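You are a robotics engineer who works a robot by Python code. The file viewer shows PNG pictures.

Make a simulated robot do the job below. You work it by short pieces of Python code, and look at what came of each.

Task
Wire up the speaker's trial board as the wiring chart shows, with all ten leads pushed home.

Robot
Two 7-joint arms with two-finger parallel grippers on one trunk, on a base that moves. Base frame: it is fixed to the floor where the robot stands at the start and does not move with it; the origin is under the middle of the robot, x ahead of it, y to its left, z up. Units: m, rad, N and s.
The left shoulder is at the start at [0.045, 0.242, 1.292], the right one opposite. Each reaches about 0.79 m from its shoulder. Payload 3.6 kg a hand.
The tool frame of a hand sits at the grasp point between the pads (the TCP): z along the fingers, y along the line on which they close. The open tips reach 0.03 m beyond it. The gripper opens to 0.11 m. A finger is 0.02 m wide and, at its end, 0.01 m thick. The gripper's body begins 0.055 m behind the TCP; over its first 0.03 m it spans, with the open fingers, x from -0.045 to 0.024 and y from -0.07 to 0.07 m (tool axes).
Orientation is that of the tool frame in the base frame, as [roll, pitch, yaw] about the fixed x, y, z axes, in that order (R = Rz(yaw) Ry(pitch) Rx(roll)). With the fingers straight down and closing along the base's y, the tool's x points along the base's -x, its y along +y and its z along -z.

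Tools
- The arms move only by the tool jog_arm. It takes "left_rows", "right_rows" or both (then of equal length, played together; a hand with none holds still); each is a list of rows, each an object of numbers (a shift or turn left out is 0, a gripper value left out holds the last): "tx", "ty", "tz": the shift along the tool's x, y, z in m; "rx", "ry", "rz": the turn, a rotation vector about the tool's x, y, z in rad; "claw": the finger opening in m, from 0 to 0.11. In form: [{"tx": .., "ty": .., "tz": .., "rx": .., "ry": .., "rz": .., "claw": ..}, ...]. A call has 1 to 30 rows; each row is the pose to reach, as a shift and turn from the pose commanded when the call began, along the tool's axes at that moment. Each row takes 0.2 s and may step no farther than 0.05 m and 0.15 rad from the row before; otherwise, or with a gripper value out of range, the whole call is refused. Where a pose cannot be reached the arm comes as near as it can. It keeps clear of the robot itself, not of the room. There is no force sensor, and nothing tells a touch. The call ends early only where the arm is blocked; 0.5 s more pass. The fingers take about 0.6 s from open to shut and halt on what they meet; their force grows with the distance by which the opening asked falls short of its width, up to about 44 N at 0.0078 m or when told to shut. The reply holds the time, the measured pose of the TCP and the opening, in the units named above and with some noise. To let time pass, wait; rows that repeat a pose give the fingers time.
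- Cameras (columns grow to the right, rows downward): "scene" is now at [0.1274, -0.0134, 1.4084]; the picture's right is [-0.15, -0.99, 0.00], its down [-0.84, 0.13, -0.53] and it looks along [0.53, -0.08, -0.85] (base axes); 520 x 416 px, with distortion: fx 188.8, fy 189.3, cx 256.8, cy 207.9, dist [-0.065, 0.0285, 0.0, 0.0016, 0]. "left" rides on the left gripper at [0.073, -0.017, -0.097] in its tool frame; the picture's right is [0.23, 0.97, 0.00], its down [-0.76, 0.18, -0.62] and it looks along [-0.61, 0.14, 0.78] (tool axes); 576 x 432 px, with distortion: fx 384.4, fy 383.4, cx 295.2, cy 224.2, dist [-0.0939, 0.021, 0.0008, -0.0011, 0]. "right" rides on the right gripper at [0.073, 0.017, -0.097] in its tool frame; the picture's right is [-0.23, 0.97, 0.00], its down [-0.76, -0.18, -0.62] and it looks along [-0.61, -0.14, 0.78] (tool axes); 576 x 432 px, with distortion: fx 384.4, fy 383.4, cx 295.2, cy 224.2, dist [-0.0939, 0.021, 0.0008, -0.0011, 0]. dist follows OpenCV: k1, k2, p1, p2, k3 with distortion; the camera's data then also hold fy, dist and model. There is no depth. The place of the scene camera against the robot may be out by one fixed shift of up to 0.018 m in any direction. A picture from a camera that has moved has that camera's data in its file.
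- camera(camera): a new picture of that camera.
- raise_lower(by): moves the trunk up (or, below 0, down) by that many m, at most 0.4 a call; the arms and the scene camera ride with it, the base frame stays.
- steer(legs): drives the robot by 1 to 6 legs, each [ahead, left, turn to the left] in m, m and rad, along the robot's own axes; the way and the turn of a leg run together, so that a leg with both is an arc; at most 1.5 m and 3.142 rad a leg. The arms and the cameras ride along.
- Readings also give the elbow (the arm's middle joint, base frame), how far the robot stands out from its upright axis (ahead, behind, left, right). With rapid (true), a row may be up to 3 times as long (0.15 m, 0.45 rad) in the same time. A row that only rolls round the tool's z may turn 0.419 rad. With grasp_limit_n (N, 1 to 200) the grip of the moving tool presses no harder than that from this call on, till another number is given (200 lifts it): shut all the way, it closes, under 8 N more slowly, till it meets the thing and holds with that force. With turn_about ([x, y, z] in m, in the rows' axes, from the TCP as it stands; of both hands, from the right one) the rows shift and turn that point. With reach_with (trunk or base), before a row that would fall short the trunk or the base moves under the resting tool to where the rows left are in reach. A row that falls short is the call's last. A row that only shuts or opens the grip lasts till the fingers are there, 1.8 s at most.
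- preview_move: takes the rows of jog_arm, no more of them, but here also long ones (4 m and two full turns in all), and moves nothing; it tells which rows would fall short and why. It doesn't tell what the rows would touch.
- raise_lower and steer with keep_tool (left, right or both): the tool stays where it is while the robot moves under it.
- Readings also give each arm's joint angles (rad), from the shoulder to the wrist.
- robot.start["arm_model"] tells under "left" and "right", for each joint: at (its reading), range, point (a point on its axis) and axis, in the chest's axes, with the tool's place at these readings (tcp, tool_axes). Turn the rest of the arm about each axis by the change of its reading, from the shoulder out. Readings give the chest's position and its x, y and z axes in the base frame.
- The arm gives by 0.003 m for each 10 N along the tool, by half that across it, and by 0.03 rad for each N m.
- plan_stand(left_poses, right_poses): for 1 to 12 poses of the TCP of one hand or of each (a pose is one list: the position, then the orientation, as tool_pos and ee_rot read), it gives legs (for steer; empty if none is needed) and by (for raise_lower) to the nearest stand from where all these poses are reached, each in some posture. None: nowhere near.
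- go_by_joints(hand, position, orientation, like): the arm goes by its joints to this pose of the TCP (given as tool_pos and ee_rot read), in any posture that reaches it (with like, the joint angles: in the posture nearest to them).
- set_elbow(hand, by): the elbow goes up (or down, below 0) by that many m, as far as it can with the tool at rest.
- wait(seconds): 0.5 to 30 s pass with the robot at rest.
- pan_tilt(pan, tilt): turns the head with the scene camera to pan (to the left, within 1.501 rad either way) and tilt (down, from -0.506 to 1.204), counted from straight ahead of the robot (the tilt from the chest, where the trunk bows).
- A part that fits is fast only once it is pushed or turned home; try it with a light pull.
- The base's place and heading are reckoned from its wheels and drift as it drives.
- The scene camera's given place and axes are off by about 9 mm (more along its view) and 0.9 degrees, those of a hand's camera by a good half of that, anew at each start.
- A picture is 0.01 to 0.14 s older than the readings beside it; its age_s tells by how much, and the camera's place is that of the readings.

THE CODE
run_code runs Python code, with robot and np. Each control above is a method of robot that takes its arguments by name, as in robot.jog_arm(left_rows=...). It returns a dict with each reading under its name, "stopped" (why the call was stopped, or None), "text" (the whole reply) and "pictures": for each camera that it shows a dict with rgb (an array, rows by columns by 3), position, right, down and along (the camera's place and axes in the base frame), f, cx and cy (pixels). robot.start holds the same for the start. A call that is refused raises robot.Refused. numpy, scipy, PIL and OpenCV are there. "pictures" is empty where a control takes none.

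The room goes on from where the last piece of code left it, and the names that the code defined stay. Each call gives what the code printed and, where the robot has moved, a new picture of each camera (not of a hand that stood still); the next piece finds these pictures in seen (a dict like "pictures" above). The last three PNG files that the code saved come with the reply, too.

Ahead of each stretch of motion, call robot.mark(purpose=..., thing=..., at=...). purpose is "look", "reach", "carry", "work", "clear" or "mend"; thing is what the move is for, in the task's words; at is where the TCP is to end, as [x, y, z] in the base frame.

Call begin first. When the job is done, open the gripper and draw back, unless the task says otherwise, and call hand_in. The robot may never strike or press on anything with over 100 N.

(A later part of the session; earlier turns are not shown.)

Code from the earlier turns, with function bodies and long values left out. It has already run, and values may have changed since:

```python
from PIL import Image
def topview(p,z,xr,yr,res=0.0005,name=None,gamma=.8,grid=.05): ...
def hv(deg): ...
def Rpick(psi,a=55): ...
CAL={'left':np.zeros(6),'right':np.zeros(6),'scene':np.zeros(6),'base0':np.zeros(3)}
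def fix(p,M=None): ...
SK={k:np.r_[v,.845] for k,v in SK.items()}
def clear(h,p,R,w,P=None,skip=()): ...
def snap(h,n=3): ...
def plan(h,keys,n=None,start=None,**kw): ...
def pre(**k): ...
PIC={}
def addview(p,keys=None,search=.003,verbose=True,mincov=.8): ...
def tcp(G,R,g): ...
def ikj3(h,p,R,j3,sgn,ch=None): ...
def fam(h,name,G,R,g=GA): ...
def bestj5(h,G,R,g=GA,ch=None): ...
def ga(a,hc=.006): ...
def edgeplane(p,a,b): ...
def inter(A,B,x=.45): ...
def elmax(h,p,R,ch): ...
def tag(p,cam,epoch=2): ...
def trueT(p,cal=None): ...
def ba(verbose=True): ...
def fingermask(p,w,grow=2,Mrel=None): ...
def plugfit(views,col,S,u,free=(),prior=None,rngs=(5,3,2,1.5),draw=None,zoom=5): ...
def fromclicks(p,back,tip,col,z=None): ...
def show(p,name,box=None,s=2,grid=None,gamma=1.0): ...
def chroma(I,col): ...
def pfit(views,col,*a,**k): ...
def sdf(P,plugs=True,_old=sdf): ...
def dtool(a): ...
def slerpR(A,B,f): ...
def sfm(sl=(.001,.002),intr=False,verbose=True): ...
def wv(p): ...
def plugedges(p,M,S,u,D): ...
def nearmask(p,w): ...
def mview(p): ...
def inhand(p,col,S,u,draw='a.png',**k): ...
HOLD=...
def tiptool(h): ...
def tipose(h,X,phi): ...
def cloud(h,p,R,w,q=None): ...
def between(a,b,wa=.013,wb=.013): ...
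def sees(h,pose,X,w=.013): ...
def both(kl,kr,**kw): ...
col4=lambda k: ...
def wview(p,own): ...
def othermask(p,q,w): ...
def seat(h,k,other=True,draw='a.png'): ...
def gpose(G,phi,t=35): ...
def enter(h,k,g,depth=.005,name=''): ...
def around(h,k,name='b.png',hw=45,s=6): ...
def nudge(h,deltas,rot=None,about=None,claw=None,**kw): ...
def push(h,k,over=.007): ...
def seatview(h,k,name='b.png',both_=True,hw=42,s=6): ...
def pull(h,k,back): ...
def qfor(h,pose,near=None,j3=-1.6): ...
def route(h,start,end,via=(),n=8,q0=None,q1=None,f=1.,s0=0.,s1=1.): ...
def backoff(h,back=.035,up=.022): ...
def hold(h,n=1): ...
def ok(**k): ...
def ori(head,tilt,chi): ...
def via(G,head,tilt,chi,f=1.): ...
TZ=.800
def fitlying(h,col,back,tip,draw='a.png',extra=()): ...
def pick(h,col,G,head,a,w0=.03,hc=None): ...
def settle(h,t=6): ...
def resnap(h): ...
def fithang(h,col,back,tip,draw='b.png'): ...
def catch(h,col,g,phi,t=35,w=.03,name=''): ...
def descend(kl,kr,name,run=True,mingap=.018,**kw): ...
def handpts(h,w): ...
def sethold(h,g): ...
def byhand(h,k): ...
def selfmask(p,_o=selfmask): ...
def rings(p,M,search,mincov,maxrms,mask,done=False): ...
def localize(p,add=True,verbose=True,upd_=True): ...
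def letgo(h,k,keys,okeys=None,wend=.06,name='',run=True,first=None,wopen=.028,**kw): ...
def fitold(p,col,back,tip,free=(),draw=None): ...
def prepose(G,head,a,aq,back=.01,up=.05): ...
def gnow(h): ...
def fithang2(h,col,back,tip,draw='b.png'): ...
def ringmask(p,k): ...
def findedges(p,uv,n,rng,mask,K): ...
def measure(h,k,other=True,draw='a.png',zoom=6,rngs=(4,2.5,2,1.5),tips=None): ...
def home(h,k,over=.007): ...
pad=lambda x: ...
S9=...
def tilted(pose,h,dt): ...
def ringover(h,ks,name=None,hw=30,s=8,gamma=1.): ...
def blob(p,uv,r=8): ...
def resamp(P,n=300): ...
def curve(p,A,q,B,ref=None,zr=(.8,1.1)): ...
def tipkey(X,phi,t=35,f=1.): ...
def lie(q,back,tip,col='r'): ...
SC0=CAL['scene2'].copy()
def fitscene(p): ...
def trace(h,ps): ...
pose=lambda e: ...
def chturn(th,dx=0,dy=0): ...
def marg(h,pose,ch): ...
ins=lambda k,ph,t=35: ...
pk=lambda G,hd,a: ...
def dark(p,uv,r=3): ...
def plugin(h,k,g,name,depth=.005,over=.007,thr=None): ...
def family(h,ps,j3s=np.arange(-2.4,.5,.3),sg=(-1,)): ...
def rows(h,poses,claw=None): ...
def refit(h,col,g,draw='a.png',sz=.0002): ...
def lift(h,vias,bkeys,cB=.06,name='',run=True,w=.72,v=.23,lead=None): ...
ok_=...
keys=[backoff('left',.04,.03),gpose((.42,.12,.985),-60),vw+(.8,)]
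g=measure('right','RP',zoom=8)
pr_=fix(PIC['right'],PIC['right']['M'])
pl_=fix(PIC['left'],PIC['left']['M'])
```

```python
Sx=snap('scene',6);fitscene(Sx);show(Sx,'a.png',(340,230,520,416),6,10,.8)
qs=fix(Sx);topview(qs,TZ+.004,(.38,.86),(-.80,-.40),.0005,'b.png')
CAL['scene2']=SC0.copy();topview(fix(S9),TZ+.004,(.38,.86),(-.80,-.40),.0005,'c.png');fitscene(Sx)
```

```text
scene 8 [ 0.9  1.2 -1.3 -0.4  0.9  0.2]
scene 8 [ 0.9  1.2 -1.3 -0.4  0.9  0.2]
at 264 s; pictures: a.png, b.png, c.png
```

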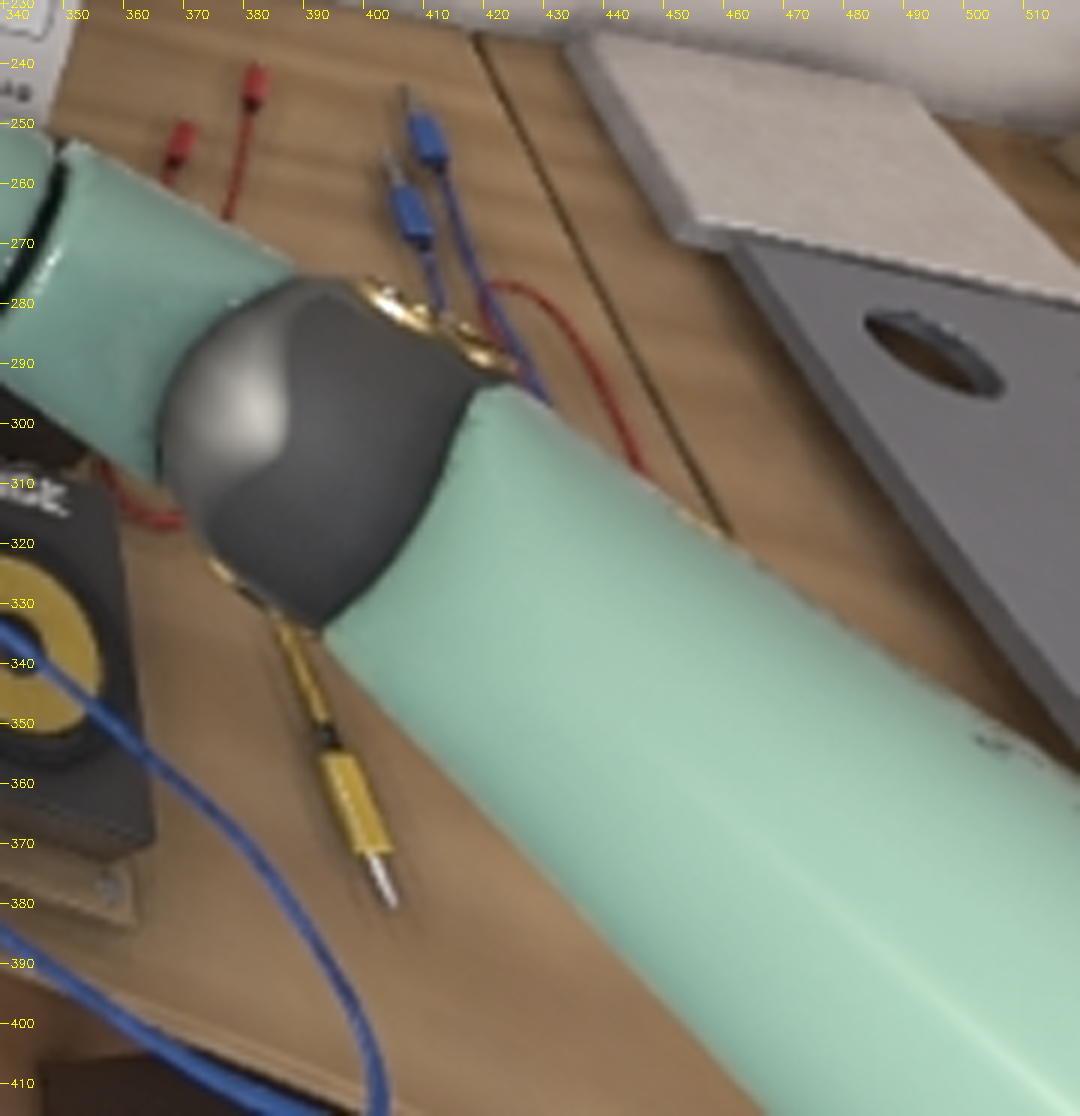

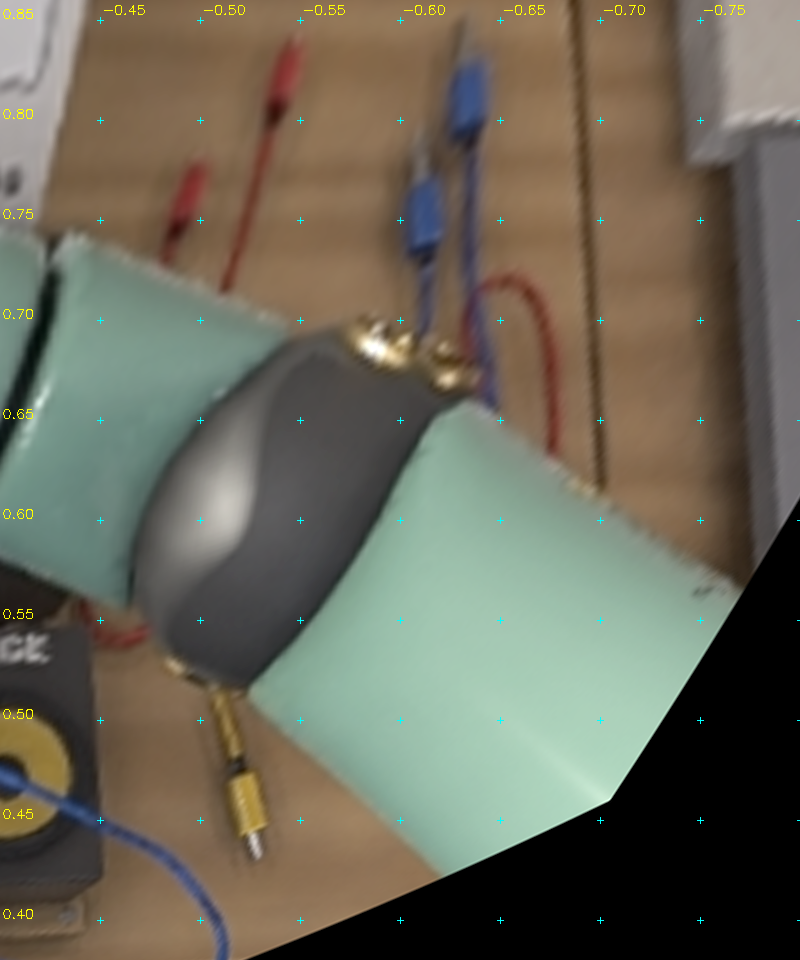

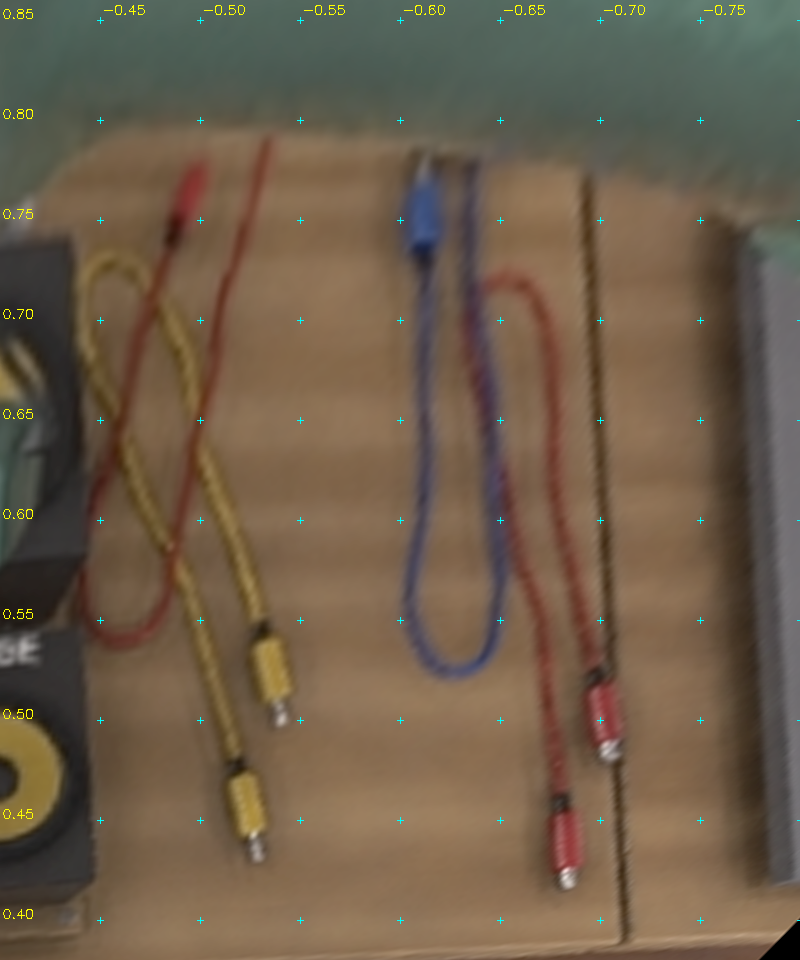

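```python
g1=lie(qs,(381.6,246),(382.4,238.5))
G=np.array([.818,-.541,.8056]);hd=-12
keys=[backoff('right',.04,.03),via((.60,-.12,1.0),62,35,-112,1),via((.65,-.32,1.04),35,36,-75),via((.75,-.50,.97),0,44,-32),prepose(G+[0,-.005,0],hd,55,50)+(.8,)]
trace('right',plan('right',keys,v=.22,w=.72,sm=.18))
letgo('right','RP',keys,name='red lead (fuse box C to tone control)',wopen=.026,wend=.036,run=False,v=.22,w=.72)
print(sees('right',keys[-1],[G,G+.02*hv(-18),G+.029*hv(-18)],.036));ps=pk(G,hd,55);print(clear('right',ps[0],ps[1],.03,skip=('table',)))
```

```text
len 0.040 S [ 0.8373 -0.5444  0.8057] head 347.9
0 [ 0.621 -0.034  0.863] tilt 38 e 0.000 [ 1.11  0.01 -1.21  1.27  1.07 -1.21  0.57] [ 0.47 -0.42  1.02]
1 [ 0.617 -0.041  0.869] tilt 38 e 0.000 [ 1.1   0.03 -1.21  1.32  1.08 -1.24  0.59] [ 0.47 -0.43  1.02]
2 [ 0.611 -0.054  0.882] tilt 38 e 0.000 [ 1.11  0.08 -1.2   1.42  1.1  -1.3   0.65] [ 0.47 -0.45  1.02]
3 [ 0.605 -0.073  0.906] tilt 37 e 0.000 [ 1.13  0.14 -1.19  1.55  1.16 -1.4   0.71] [ 0.48 -0.46  1.03]
4 [ 0.602 -0.091  0.939] tilt 36 e 0.000 [ 1.18  0.19 -1.17  1.65  1.25 -1.51  0.76] [ 0.49 -0.48  1.04]
5 [ 0.602 -0.112  0.974] tilt 35 e 0.000 [ 1.24  0.24 -1.14  1.73  1.37 -1.61  0.8 ] [ 0.5  -0.49  1.06]
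6 [ 0.605 -0.138  0.997] tilt 34 e 0.000 [ 1.3   0.31 -1.13  1.8   1.46 -1.68  0.77] [ 0.51 -0.51  1.08]
7 [ 0.613 -0.172  1.01 ] tilt 34 e 0.000 [ 1.33  0.4  -1.12  1.87  1.52 -1.73  0.69] [ 0.51 -0.54  1.09]
8 [ 0.621 -0.207  1.017] tilt 33 e 0.000 [ 1.34  0.49 -1.11  1.94  1.55 -1.76  0.57] [ 0.51 -0.57  1.1 ]
9 [ 0.63  -0.242  1.024] tilt 34 e 0.000 [ 1.35  0.58 -1.1   1.99  1.57 -1.78  0.44] [ 0.5  -0.59  1.1 ]
10 [ 0.64  -0.279  1.031] tilt 34 e 0.000 [ 1.34  0.68 -1.07  2.05  1.57 -1.79  0.28] [ 0.49 -0.62  1.11]
11 [ 0.65  -0.312  1.034] tilt 35 e 0.000 [ 1.33  0.76 -1.05  2.08  1.57 -1.79  0.12] [ 0.48 -0.65  1.11]
12 [ 0.663 -0.342  1.03 ] tilt 35 e 0.000 [ 1.31  0.82 -1.04  2.08  1.55 -1.78 -0.06] [ 0.47 -0.66  1.11]
13 [ 0.676 -0.368  1.021] tilt 35 e 0.000 [ 1.29  0.87 -1.04  2.06  1.51 -1.77 -0.22] [ 0.47 -0.68  1.11]
14 [ 0.691 -0.395  1.01 ] tilt 36 e 0.000 [ 1.26  0.91 -1.04  2.04  1.45 -1.75 -0.4 ] [ 0.46 -0.69  1.11]
15 [ 0.705 -0.42   1.   ] tilt 37 e 0.000 [ 1.23  0.95 -1.04  2.02  1.38 -1.71 -0.56] [ 0.45 -0.7   1.11]
16 [ 0.719 -0.446  0.991] tilt 39 e 0.000 [ 1.2   0.98 -1.05  2.    1.29 -1.65 -0.73] [ 0.44 -0.71  1.11]
17 [ 0.734 -0.472  0.98 ] tilt 41 e 0.000 [ 1.17  1.02 -1.06  1.96  1.19 -1.58 -0.9 ] [ 0.43 -0.72  1.11]
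18 [ 0.748 -0.493  0.966] tilt 43 e 0.000 [ 1.14  1.04 -1.07  1.92  1.09 -1.5  -1.05] [ 0.42 -0.72  1.1 ]
19 [ 0.764 -0.509  0.945] tilt 45 e 0.000 [ 1.11  1.03 -1.1   1.85  0.98 -1.42 -1.18] [ 0.42 -0.72  1.1 ]
20 [ 0.778 -0.521  0.919] tilt 46 e 0.000 [ 1.09  1.   -1.14  1.76  0.88 -1.35 -1.28] [ 0.43 -0.71  1.09]
21 [ 0.793 -0.532  0.893] tilt 48 e 0.000 [ 1.07  0.96 -1.18  1.66  0.77 -1.28 -1.37] [ 0.43 -0.7   1.08]
22 [ 0.804 -0.54   0.873] tilt 49 e 0.000 [ 1.06  0.93 -1.21  1.57  0.69 -1.22 -1.43] [ 0.43 -0.7   1.07]
23 [ 0.809 -0.544  0.864] tilt 50 e 0.000 [ 1.06  0.91 -1.23  1.53  0.65 -1.18 -1.46] [ 0.44 -0.69  1.07]
24 [ 0.81  -0.544  0.862] tilt 50 e 0.000 [ 1.06  0.91 -1.23  1.52  0.64 -1.18 -1.47] [ 0.44 -0.69  1.07]
right n 26 err 0.0000 dq 0.18 margin 0.40 q [ 1.06  0.91 -1.23  1.52  0.64 -1.18 -1.47] el [ 0.44 -0.69  1.07] {'finger': (0.0025, 'plugRO', 3), 'body': (0.0256, 'plugTI', 0), 'cam': (0.0344, 'plugTW', 0), 'wrist': (0.0657, 'plugTI', 0), 'arm': (0.0521, 'plugWO', 0)}
hands min gap (0.1, 0) max grip distance 0.686
[([297, 197], 'ok'), ([295, 161], 'hid'), ([294, 145], 'hid')]
{'finger': (0.0497, 'back'), 'body': (0.0335, 'chart'), 'cam': (0.1036, 'chart'), 'wrist': (0.0408, 'chart')}
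at 264 s; pictures: scene
```

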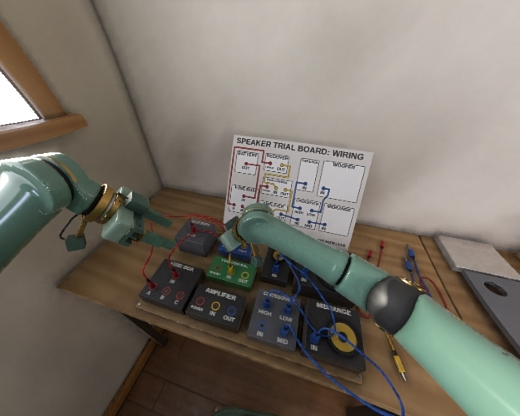

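```python
keys=[backoff('right',.028,.036),via((.595,-.09,1.0),63,35,-114,1),via((.65,-.32,1.04),35,36,-75),via((.75,-.505,.97),0,44,-32),prepose(G+[0,-.010,0],hd,55,50)+(.8,)]
print(sees('right',keys[-1],[G,G+.02*hv(-15),G+.029*hv(-15)],.038))
letgo('right','RP',keys,name='red lead (fuse box C to tone control)',wopen=.025,wend=.038,run=True,v=.22,w=.72)
g=refit('right','r',dict(S=G+.02*hv(-15),u=hv(-15)))
```

```text
[([288, 201], 'ok'), ([284, 165], 'hid'), ([283, 149], 'hid')]
right n 25 err 0.0000 dq 0.19 margin 0.40 q [ 1.04  0.91 -1.21  1.52  0.64 -1.17 -1.48] el [ 0.43 -0.69  1.07] {'finger': (0.0089, 'plugRO', 0), 'body': (0.0256, 'plugTI', 0), 'cam': (0.0344, 'plugTW', 0), 'wrist': (0.0657, 'plugTI', 0), 'arm': (0.0521, 'plugWO', 0)}
hands min gap (0.097, 4) max grip distance 0.690
right t 274.7 p [ 0.7935 -0.5462  0.8775] err mm [-0.1 -0.4  1.1] rot mrad [-1.7  4.2 -5.5] w 0.0378 q [ 1.05  0.92 -1.23  1.54  0.65 -1.18 -1.47] el [ 0.43 -0.7   1.07] rd [-3.3 -2.  -1.4]
["right joints allow a turn about the tool's z of: [6.283, -2.094]"]
right loc [] [0. 0. 0. 0. 0. 0.] px []
S [ 0.8315 -0.5435  0.8058] G [ 0.8121 -0.5384  0.8057] head 345.4 [(51, 0.44)]
at 275 s; pictures: scene, right, a.png
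```

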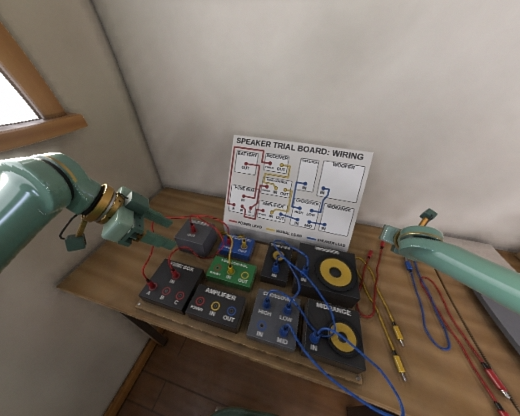

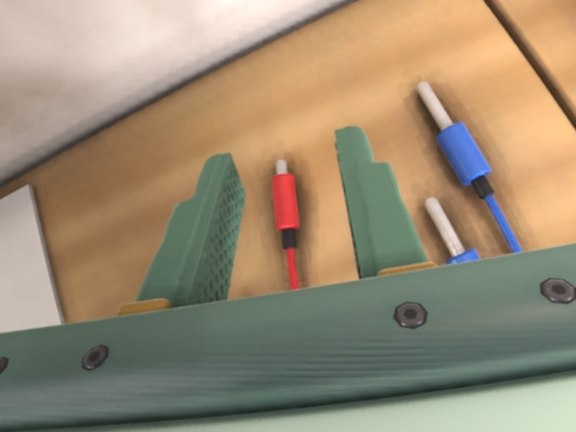

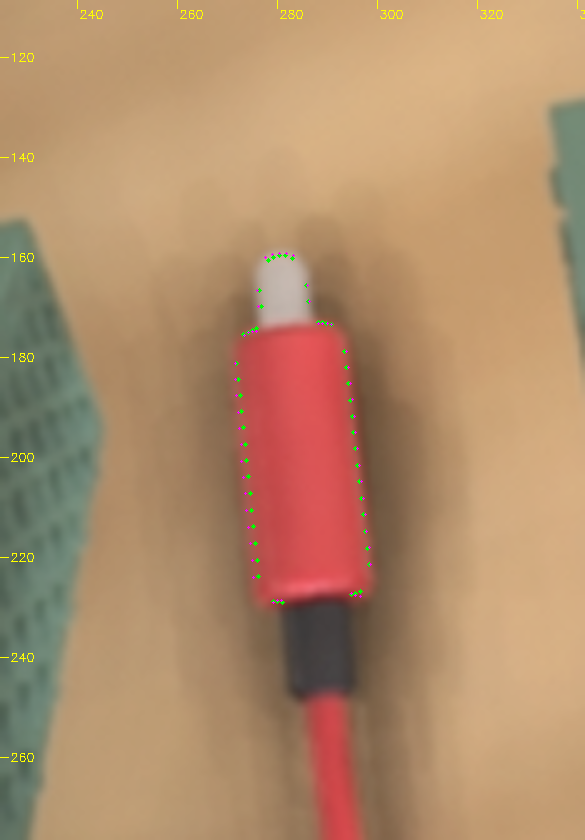

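```python
G=g['G'].copy();G[2]=.8056
robot.mark(purpose='reach',thing='red lead (fuse box C to tone control)',at=tcp(G,Rpick(-13.5,55),ga(55,.005)).tolist())
gi=pick('right','r',G,-13.5,55,.03)
```

```text
right n 6 err 0.0001 dq 0.11 margin 0.99 q [ 0.97  0.81 -1.25  1.4   0.37 -1.1  -1.31] el [ 0.43 -0.67  1.04] {'finger': (0.0553, 'back', 3), 'body': (0.028, 'chart', 4), 'cam': (0.0995, 'chart', 5), 'wrist': (0.0377, 'chart', 5), 'arm': (0.0399, 'O', 5)}
right t 276.6 p [ 0.7945 -0.5346  0.8261] err mm [-1.  -0.1 -0.1] rot mrad [ 0.5 -0.2  4.5] w 0.0102 q [ 0.96  0.82 -1.24  1.41  0.36 -1.1  -1.31] el [ 0.43 -0.67  1.04] rd [-1.6  0.1 -0.1]
["right joints allow a turn about the tool's z of: [5.585, -2.443]"]
{'S': array([ 0.0042, -0.0003,  0.044 ]), 'u': array([0.618 , 0.0032, 0.7861]), 'D': {}, 'sd': array([0.41, 0.18, 0.96]), 'res': [(34, 0.38)], 'tip': array([ 0.01  , -0.0003,  0.0513]), 'ang': 38.2}
planned [0.0041 0.     0.0417]
at 277 s; pictures: scene, right, a.png
```

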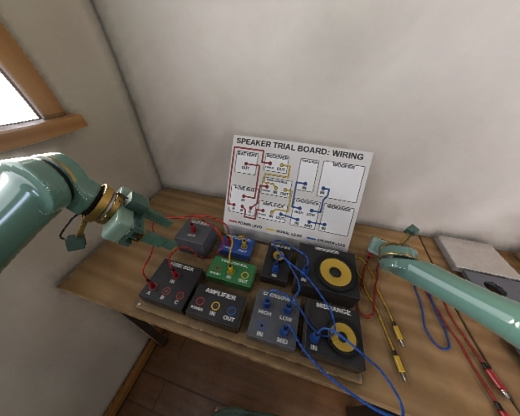

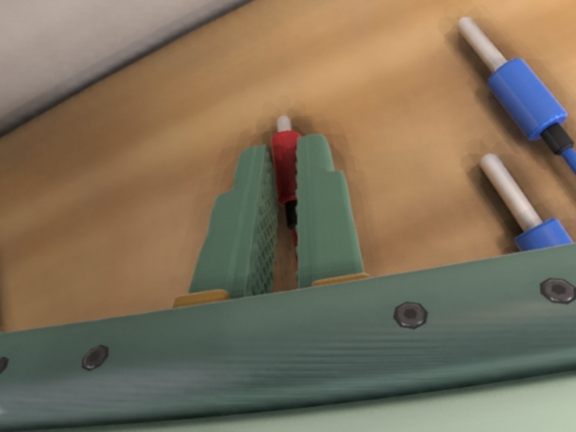

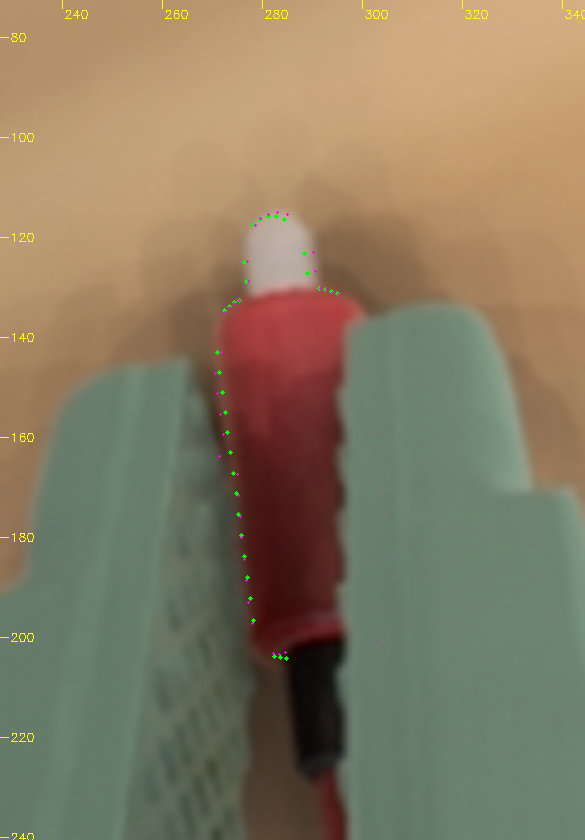

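```python
HOLD['right'].update(S=np.array([.0042,0,.0435]),u=dtool(53))
vias=[via((.79,-.54,.93),-10,50,-28,1),via((.735,-.535,1.08),0,46,-70),via((.68,-.52,1.25),10,46,-112),via((.62,-.45,1.425),22,46,-142),gpose((.525,-.175,1.435),36,42)+(.85,)]
bk=[gpose(np.array([.55,-.15,1.04])-.10*hv(-58),-58)]
a=lift('right',vias,bk,name='red lead (fuse box C to tone control)',run=False,w=.75);trace('right',a)
```

```text
right n 30 err 0.0001 dq 0.21 margin 0.37 q [ 2.49  0.18 -1.17  1.33  2.43 -2.17  1.63] el [ 0.43 -0.49  1.42] {'finger': (0.0587, 'back', 0), 'body': (0.0285, 'chart', 0), 'cam': (0.1002, 'chart', 0), 'wrist': (0.0391, 'chart', 0), 'arm': (0.0411, 'O', 0)}
left n 30 err 0.0000 dq 0.09 margin 0.28 q [ 0.95  0.72 -0.53  2.21  2.06 -2.01  0.58] el [0.27 0.2  1.04] {'finger': (0.1117, 'plugBO', 0), 'body': (0.172, 'plugFA', 0), 'cam': (0.1677, 'plugFA', 0), 'wrist': (0.1832, 'sill', 0), 'arm': (0.1131, 'wall', 0)}
hands min gap (0.241, 29) max grip distance 0.692
0 [ 0.812 -0.539  0.815] tilt 55 e 0.000 [ 0.96  0.82 -1.24  1.4   0.37 -1.1  -1.32] [ 0.43 -0.67  1.04]
1 [ 0.812 -0.539  0.821] tilt 55 e 0.000 [ 0.97  0.83 -1.24  1.43  0.39 -1.11 -1.32] [ 0.43 -0.67  1.04]
2 [ 0.809 -0.539  0.839] tilt 54 e 0.000 [ 0.98  0.86 -1.21  1.49  0.45 -1.16 -1.32] [ 0.43 -0.68  1.05]
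3 [ 0.803 -0.539  0.87 ] tilt 53 e 0.000 [ 1.    0.91 -1.17  1.59  0.57 -1.23 -1.29] [ 0.43 -0.69  1.06]
4 [ 0.794 -0.539  0.907] tilt 51 e 0.000 [ 1.02  0.97 -1.11  1.69  0.71 -1.32 -1.23] [ 0.42 -0.71  1.07]
5 [ 0.784 -0.539  0.942] tilt 49 e 0.000 [ 1.05  1.01 -1.04  1.78  0.84 -1.4  -1.13] [ 0.42 -0.72  1.09]
6 [ 0.774 -0.539  0.973] tilt 48 e 0.000 [ 1.07  1.05 -0.98  1.85  0.97 -1.48 -1.01] [ 0.42 -0.73  1.1 ]
7 [ 0.763 -0.538  1.002] tilt 47 e 0.000 [ 1.09  1.08 -0.93  1.91  1.08 -1.54 -0.88] [ 0.41 -0.73  1.11]
8 [ 0.753 -0.537  1.031] tilt 47 e 0.000 [ 1.12  1.11 -0.88  1.96  1.19 -1.61 -0.73] [ 0.41 -0.74  1.12]
9 [ 0.742 -0.535  1.06 ] tilt 46 e 0.000 [ 1.16  1.14 -0.84  2.    1.3  -1.67 -0.59] [ 0.41 -0.74  1.13]
10 [ 0.732 -0.534  1.09 ] tilt 46 e 0.000 [ 1.21  1.15 -0.8   2.02  1.41 -1.74 -0.44] [ 0.41 -0.74  1.14]
11 [ 0.722 -0.531  1.121] tilt 45 e 0.000 [ 1.28  1.16 -0.77  2.04  1.53 -1.82 -0.27] [ 0.41 -0.75  1.15]
12 [ 0.711 -0.529  1.152] tilt 45 e 0.000 [ 1.36  1.15 -0.75  2.04  1.65 -1.91 -0.1 ] [ 0.41 -0.74  1.16]
13 [ 0.701 -0.526  1.184] tilt 45 e 0.000 [ 1.45  1.14 -0.75  2.03  1.77 -1.99  0.08] [ 0.42 -0.74  1.17]
14 [ 0.69  -0.522  1.217] tilt 45 e 0.000 [ 1.56  1.13 -0.76  2.01  1.89 -2.08  0.27] [ 0.42 -0.74  1.19]
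15 [ 0.678 -0.514  1.254] tilt 45 e 0.000 [ 1.7   1.09 -0.79  1.97  2.02 -2.17  0.48] [ 0.43 -0.73  1.21]
16 [ 0.665 -0.502  1.292] tilt 45 e 0.000 [ 1.86  1.05 -0.84  1.91  2.15 -2.26  0.69] [ 0.44 -0.72  1.23]
17 [ 0.652 -0.487  1.332] tilt 45 e 0.000 [ 2.02  0.99 -0.91  1.83  2.28 -2.33  0.89] [ 0.44 -0.71  1.27]
18 [ 0.638 -0.469  1.37 ] tilt 45 e 0.000 [ 2.17  0.92 -0.98  1.74  2.38 -2.37  1.06] [ 0.44 -0.69  1.3 ]
19 [ 0.624 -0.447  1.401] tilt 45 e 0.000 [ 2.28  0.85 -1.04  1.66  2.44 -2.38  1.2 ] [ 0.44 -0.68  1.32]
20 [ 0.61  -0.417  1.42 ] tilt 45 e 0.000 [ 2.36  0.77 -1.08  1.61  2.48 -2.37  1.31] [ 0.44 -0.66  1.35]
21 [ 0.597 -0.383  1.427] tilt 45 e 0.000 [ 2.4   0.69 -1.11  1.59  2.49 -2.35  1.4 ] [ 0.44 -0.64  1.36]
22 [ 0.584 -0.346  1.429] tilt 44 e 0.000 [ 2.42  0.61 -1.13  1.58  2.5  -2.31  1.46] [ 0.44 -0.62  1.38]
23 [ 0.571 -0.308  1.43 ] tilt 44 e 0.000 [ 2.44  0.53 -1.15  1.55  2.49 -2.28  1.52] [ 0.44 -0.59  1.39]
24 [ 0.558 -0.271  1.431] tilt 43 e 0.000 [ 2.46  0.44 -1.16  1.51  2.48 -2.25  1.56] [ 0.44 -0.56  1.4 ]
25 [ 0.546 -0.235  1.433] tilt 43 e 0.000 [ 2.47  0.34 -1.17  1.45  2.46 -2.21  1.6 ] [ 0.44 -0.54  1.41]
26 [ 0.535 -0.205  1.434] tilt 42 e 0.000 [ 2.48  0.26 -1.17  1.39  2.45 -2.19  1.62] [ 0.44 -0.51  1.41]
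27 [ 0.528 -0.184  1.435] tilt 42 e 0.000 [ 2.49  0.21 -1.17  1.35  2.43 -2.17  1.63] [ 0.43 -0.5   1.42]
28 [ 0.526 -0.177  1.435] tilt 42 e 0.000 [ 2.49  0.19 -1.17  1.33  2.43 -2.17  1.63] [ 0.43 -0.49  1.42]
29 [ 0.525 -0.175  1.435] tilt 42 e 0.000 [ 2.49  0.18 -1.17  1.33  2.43 -2.17  1.63] [ 0.43 -0.49  1.42]
at 277 s; pictures: scene
```

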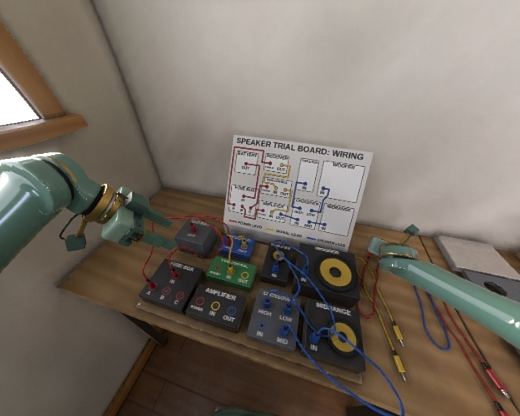

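```python
Sx=snap('scene',10);show(Sx,'a.png',(350,250,410,340),11,10,.8)
```

```text
at 277 s; pictures: a.png
```

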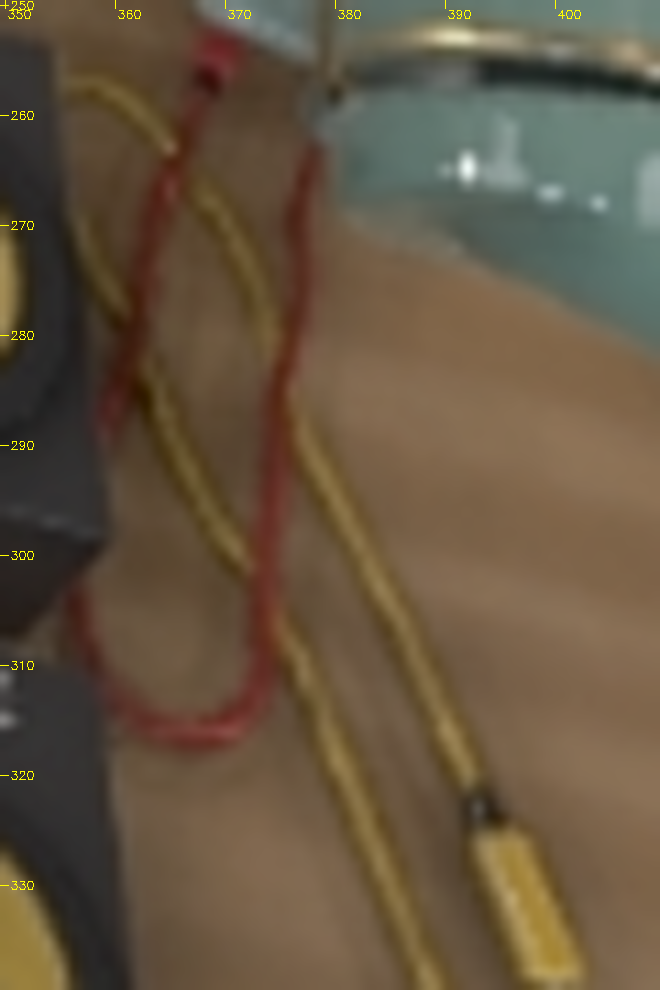

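```python
a=lift('right',vias,bk,name='red lead (fuse box C to tone control)',run=True,w=.75)
settle('left',5)
```

```text
right n 30 err 0.0001 dq 0.21 margin 0.37 q [ 2.49  0.18 -1.17  1.33  2.43 -2.17  1.63] el [ 0.43 -0.49  1.42] {'finger': (0.0587, 'back', 0), 'body': (0.0285, 'chart', 0), 'cam': (0.1002, 'chart', 0), 'wrist': (0.0391, 'chart', 0), 'arm': (0.0411, 'O', 0)}
left n 30 err 0.0000 dq 0.09 margin 0.28 q [ 0.95  0.72 -0.53  2.21  2.06 -2.01  0.58] el [0.27 0.2  1.04] {'finger': (0.1117, 'plugBO', 0), 'body': (0.172, 'plugFA', 0), 'cam': (0.1677, 'plugFA', 0), 'wrist': (0.1832, 'sill', 0), 'arm': (0.1131, 'wall', 0)}
hands min gap (0.241, 29) max grip distance 0.692
left t 283.2 p [ 0.4904 -0.0511  1.0574] err mm [ 0.1  3.4 -0.6] rot mrad [6.3 0.3 1.4] w 0.0602 q [ 0.96  0.73 -0.53  2.22  2.06 -2.01  0.59] el [0.27 0.2  1.04] rd [-0.  -1.3  2.4]
right t 283.2 p [ 0.5124 -0.1834  1.4496] err mm [-0.7  0.3 -1.8] rot mrad [-4.6 -4.8 -2.4] w 0.0102 q [ 2.52  0.19 -1.21  1.34  2.44 -2.12  1.61] el [ 0.43 -0.49  1.42] rd [ 0.1  0.1 -0.9]
["left joints allow a turn about the tool's z of: [4.014, -2.618]", "right joints allow a turn about the tool's z of: [1.745, -5.061]"]
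left loc ['RO', 'TW', 'WO'] [ 1.  -1.6  1.3  0.4 -1.  -1.2] px [0.03 0.11 1.24]
at 290 s; pictures: scene, right, left, b.png
```

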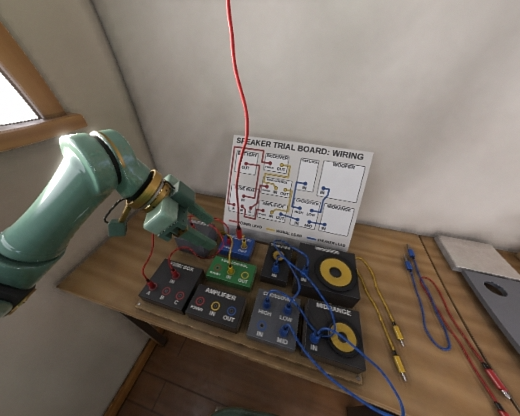

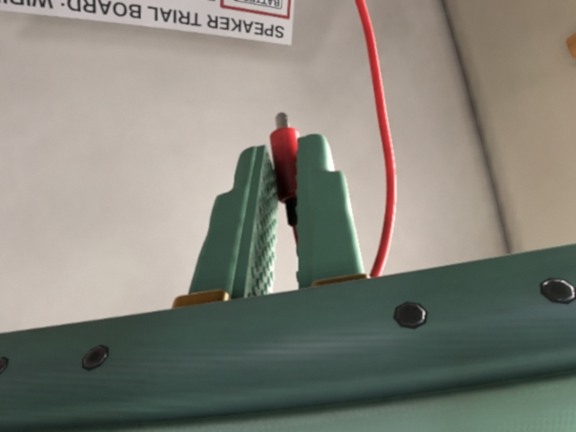

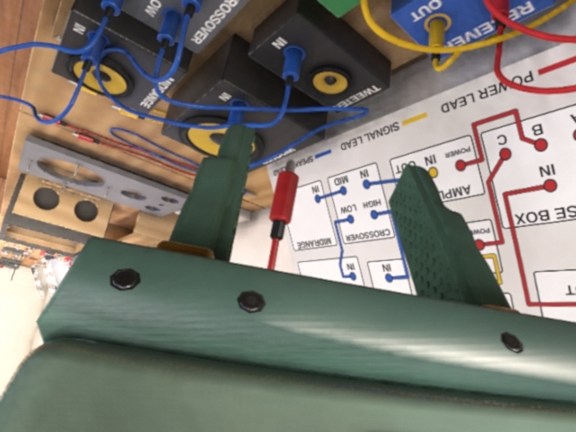

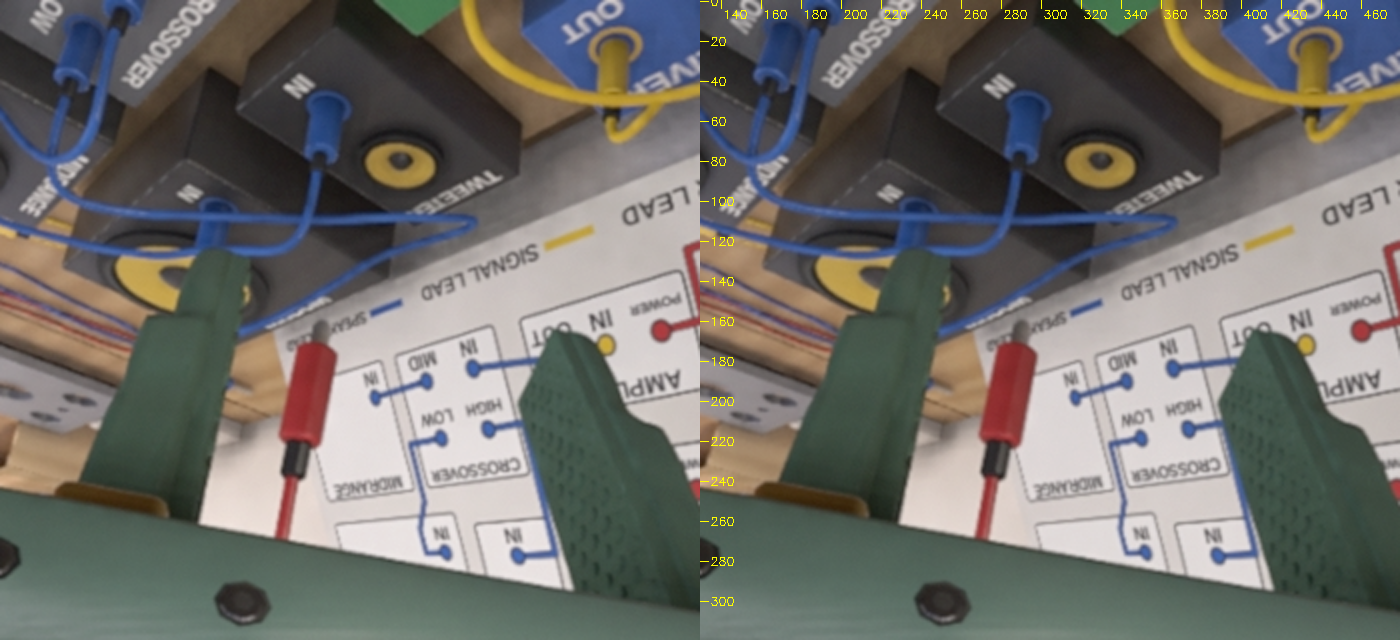

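```python
g=fithang2('left','r',(279.5,220.5),(291,159.5))
gr=inhand(PIC['right'],'r',HOLD['right']['S'],HOLD['right']['u'],draw='a.png')
```

```text
hang S [ 0.5235 -0.1191  1.0161] u [ 0.0148  0.0373 -0.9992] [(47, 0.12)] [0.44 0.55 0.31]
scene 8 [ 1.   1.2 -1.2 -0.6  0.5  0.2]
slide 0.0010000000000000182 1.1
hang S [ 0.5238 -0.1195  1.0159] u [ 0.0217  0.0263 -0.9994] [(47, 0.15), (47, 0.16)] [0.15 0.18 0.1 ]
{'S': array([ 0.0066, -0.    ,  0.0417]), 'u': array([ 0.6509, -0.    ,  0.7592]), 'D': {}, 'sd': array([0.22, 0.1 , 0.48]), 'res': [(34, 0.14)], 'tip': array([ 0.0126, -0.    ,  0.0488]), 'ang': 40.6}
at 290 s; pictures: b.png, a.png
```

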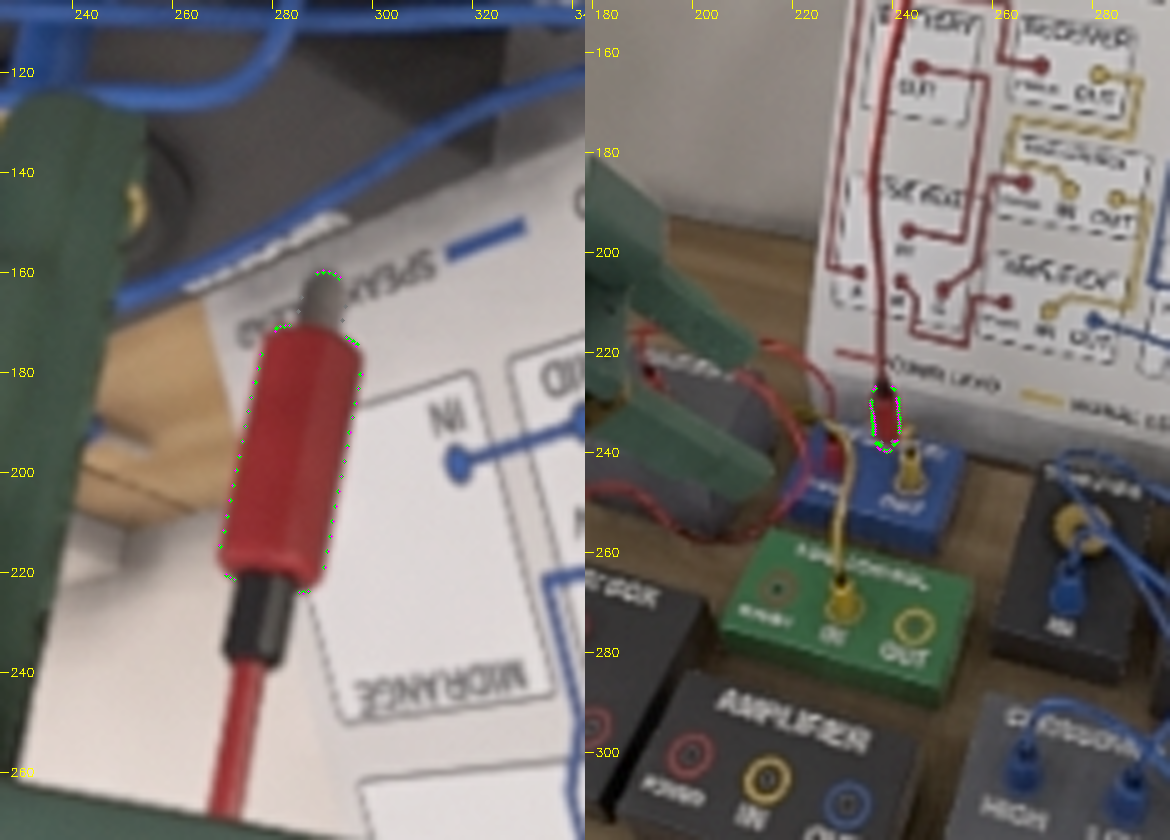

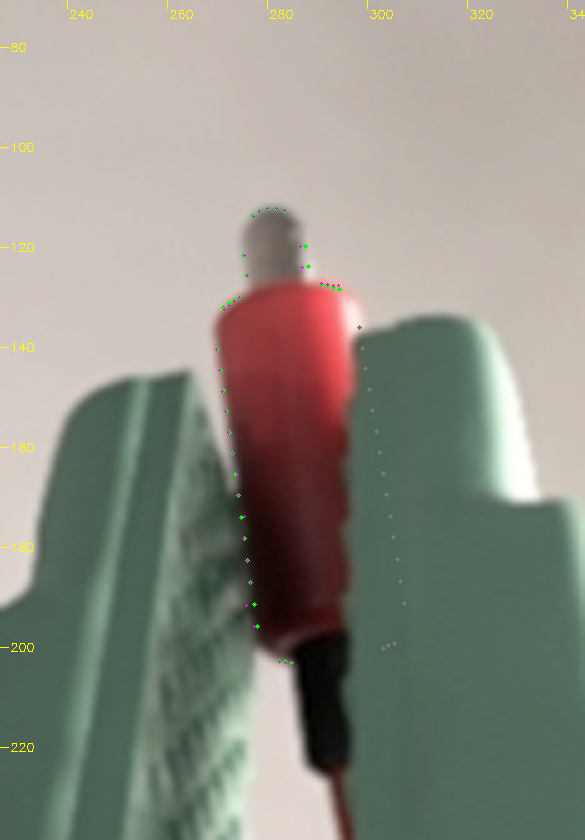

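```python
HOLD['right'].update(S=np.array([.0063,0,.0423]),u=dtool(49.5))
oldL=PIC['left'];Sx=snap('scene',6);fitscene(Sx);oldS=Sx
gi=catch('left','r',g,-62,name='free plug of the red lead')
Sx=snap('scene',6);fitscene(Sx);show(Sx,'b.png',(130,195,270,325),7,10,.75)
```

```text
scene 8 [ 1.   1.2 -1.2 -0.6  0.5  0.1]
left n 6 err 0.0001 dq 0.06 margin 0.31 q [ 1.03  0.54 -0.66  2.12  1.97 -2.04  0.59] el [0.31 0.16 1.03] {'finger': (0.1394, 'plugTI', 3), 'body': (0.1895, 'plugBO', 0), 'cam': (0.1968, 'plugFIN', 2), 'wrist': (0.2355, 'plugFIN', 0), 'arm': (0.1145, 'plugFA', 5)}
left t 292.0 p [ 0.5168 -0.1098  1.0514] err mm [-0.4 -0.7 -1.1] rot mrad [-4.   0.8  3.7] w 0.0105 q [ 1.03  0.54 -0.66  2.12  1.97 -2.04  0.6 ] el [0.32 0.16 1.03] rd [-0.7  0.4  1.5]
["left joints allow a turn about the tool's z of: [4.014, -2.618]"]
left loc ['TW'] [ 1.4  0.1  0.6 -0.1 -0.4  0.2] px [0.18]
expected [ 0.0113 -0.0003  0.0361] [0.5804 0.0149 0.8142]
{'S': array([ 0.0125, -0.0002,  0.0359]), 'u': array([ 0.6073, -0.0018,  0.7945]), 'D': {}, 'sd': array([0.24, 0.15, 0.57]), 'res': [(35, 0.35)], 'tip': array([ 0.0181, -0.0002,  0.0432]), 'ang': 37.4}
scene 8 [ 1.   1.2 -1.4 -0.5  0.5  0. ]
at 292 s; pictures: scene, left, a.png, b.png
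```

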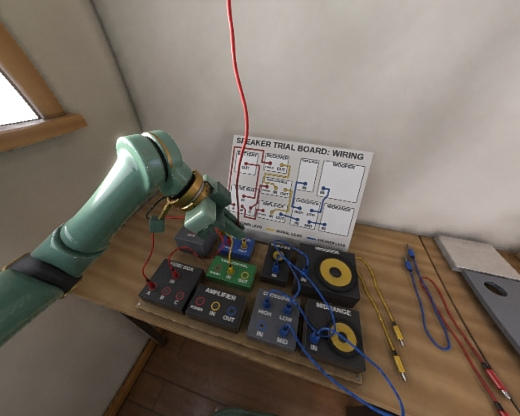

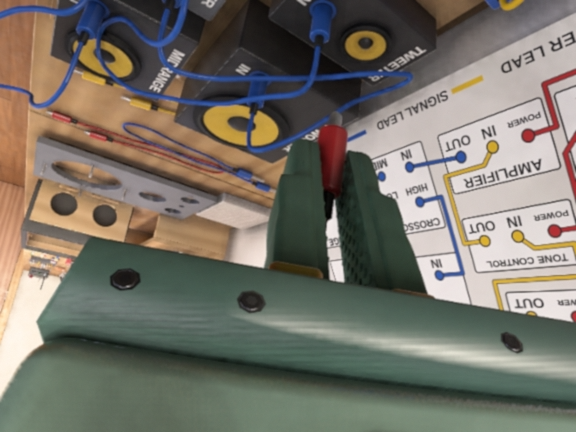

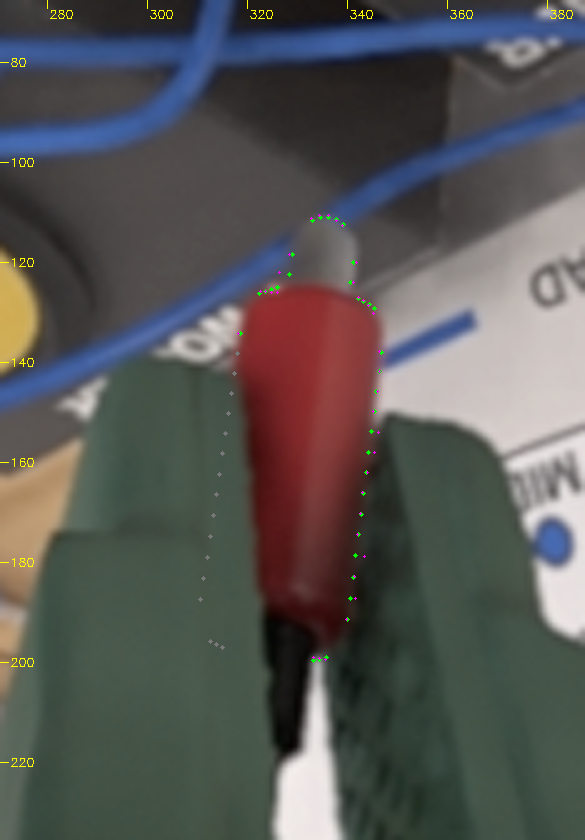

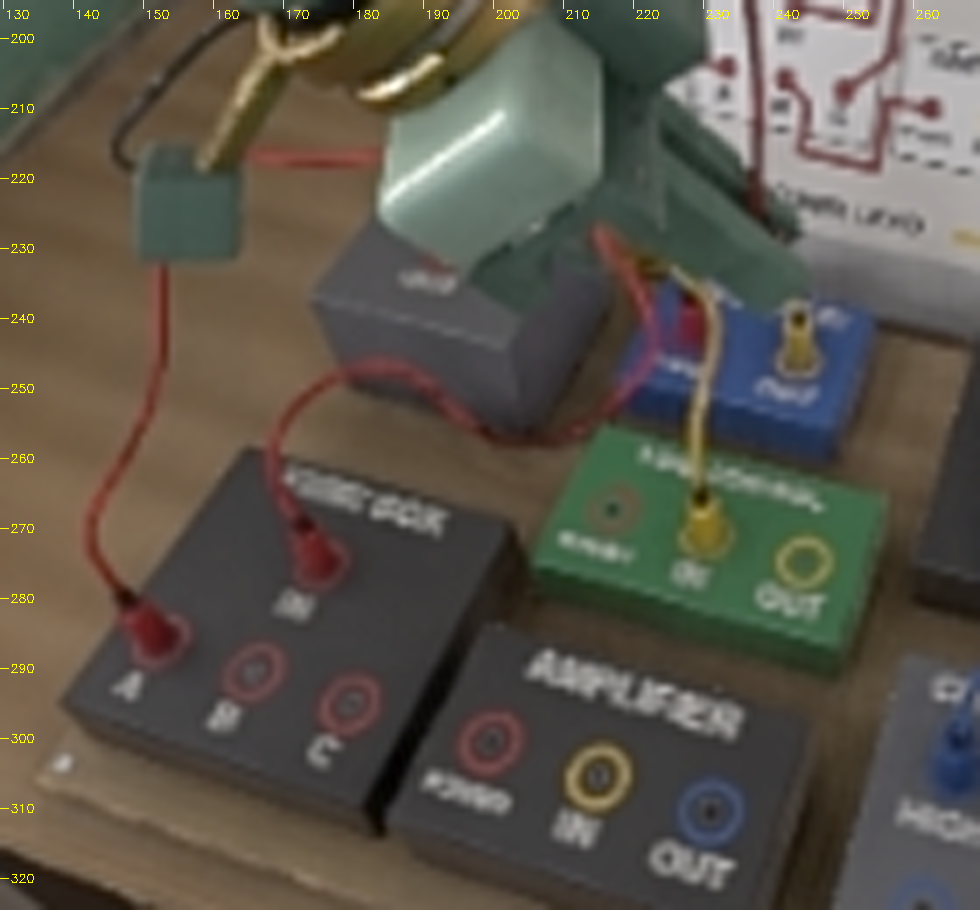

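```python
HOLD['left'].update(S=np.array([.0117,0,.0372]),u=dtool(53.5))
eA=tipose('left',SK['FC']+[0,0,.008],-64)
for X,ph in [((.48,-.085,.90),80),((.47,-.09,.90),75),((.485,-.085,.905),88),((.46,-.08,.90),70)]:
    eB=tipose('right',X,ph);print(X,ph,sees('right',eB,col4('FC')));between([eA],[eB])
eB=tipose('right',(.475,-.085,.902),78)
kl=[gpose((.46,-.03,.99),-63)+(.4,),tipose('left',SK['FC']+[0.004,-.004,.045],-64)+(.35,),eA+(.25,)]
kr=[gpose((.545,-.165,1.25),48,42),gpose((.51,-.12,1.05),70,40),eB+(.6,)]
descend(kl,kr,'red lead (fuse box C to tone control)',run=False)
```

```text
(0.48, -0.085, 0.9) 80 [([416, 75], 'ok'), ([421, 92], 'ok'), ([435, 147], 'ok'), ([447, 195], 'ok')]
hands min gap (0.101, 0) max grip distance 0.131
(0.47, -0.09, 0.9) 75 [([415, 76], 'ok'), ([419, 92], 'ok'), ([433, 148], 'ok'), ([445, 195], 'ok')]
hands min gap (0.101, 0) max grip distance 0.131
(0.485, -0.085, 0.905) 88 [([401, 79], 'ok'), ([405, 95], 'ok'), ([418, 148], 'ok'), ([429, 193], 'ok')]
hands min gap (0.107, 0) max grip distance 0.136
(0.46, -0.08, 0.9) 70 [([408, 66], 'ok'), ([413, 83], 'ok'), ([428, 141], 'ok'), ([440, 191], 'ok')]
hands min gap (0.088, 0) max grip distance 0.118
left n 21 err 0.0001 dq 0.08 margin 0.23 q [ 0.1   0.77 -0.05  2.22  1.86 -1.81 -0.18] el [0.09 0.19 0.96] {'finger': (0.0276, 'plugFIN', 20), 'body': (0.0439, 'plugFA', 20), 'cam': (0.079, 'plugFA', 20), 'wrist': (0.0769, 'plugFA', 20), 'arm': (0.1065, 'plugFA', 20)}
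right n 21 err 0.0001 dq 0.12 margin 0.42 q [ 1.19  0.29 -1.39  2.02  1.18 -1.38  0.89] el [ 0.49 -0.51  1.04] {'finger': (0.049, 'plugTI', 20), 'body': (0.0952, 'plugCH', 20), 'cam': (0.0754, 'plugCH', 20), 'wrist': (0.1156, 'plugCH', 20), 'arm': (0.1074, 'plugMI', 20)}
hands min gap (0.1, 19) max grip distance 0.402
at 292 s; pictures: scene
```

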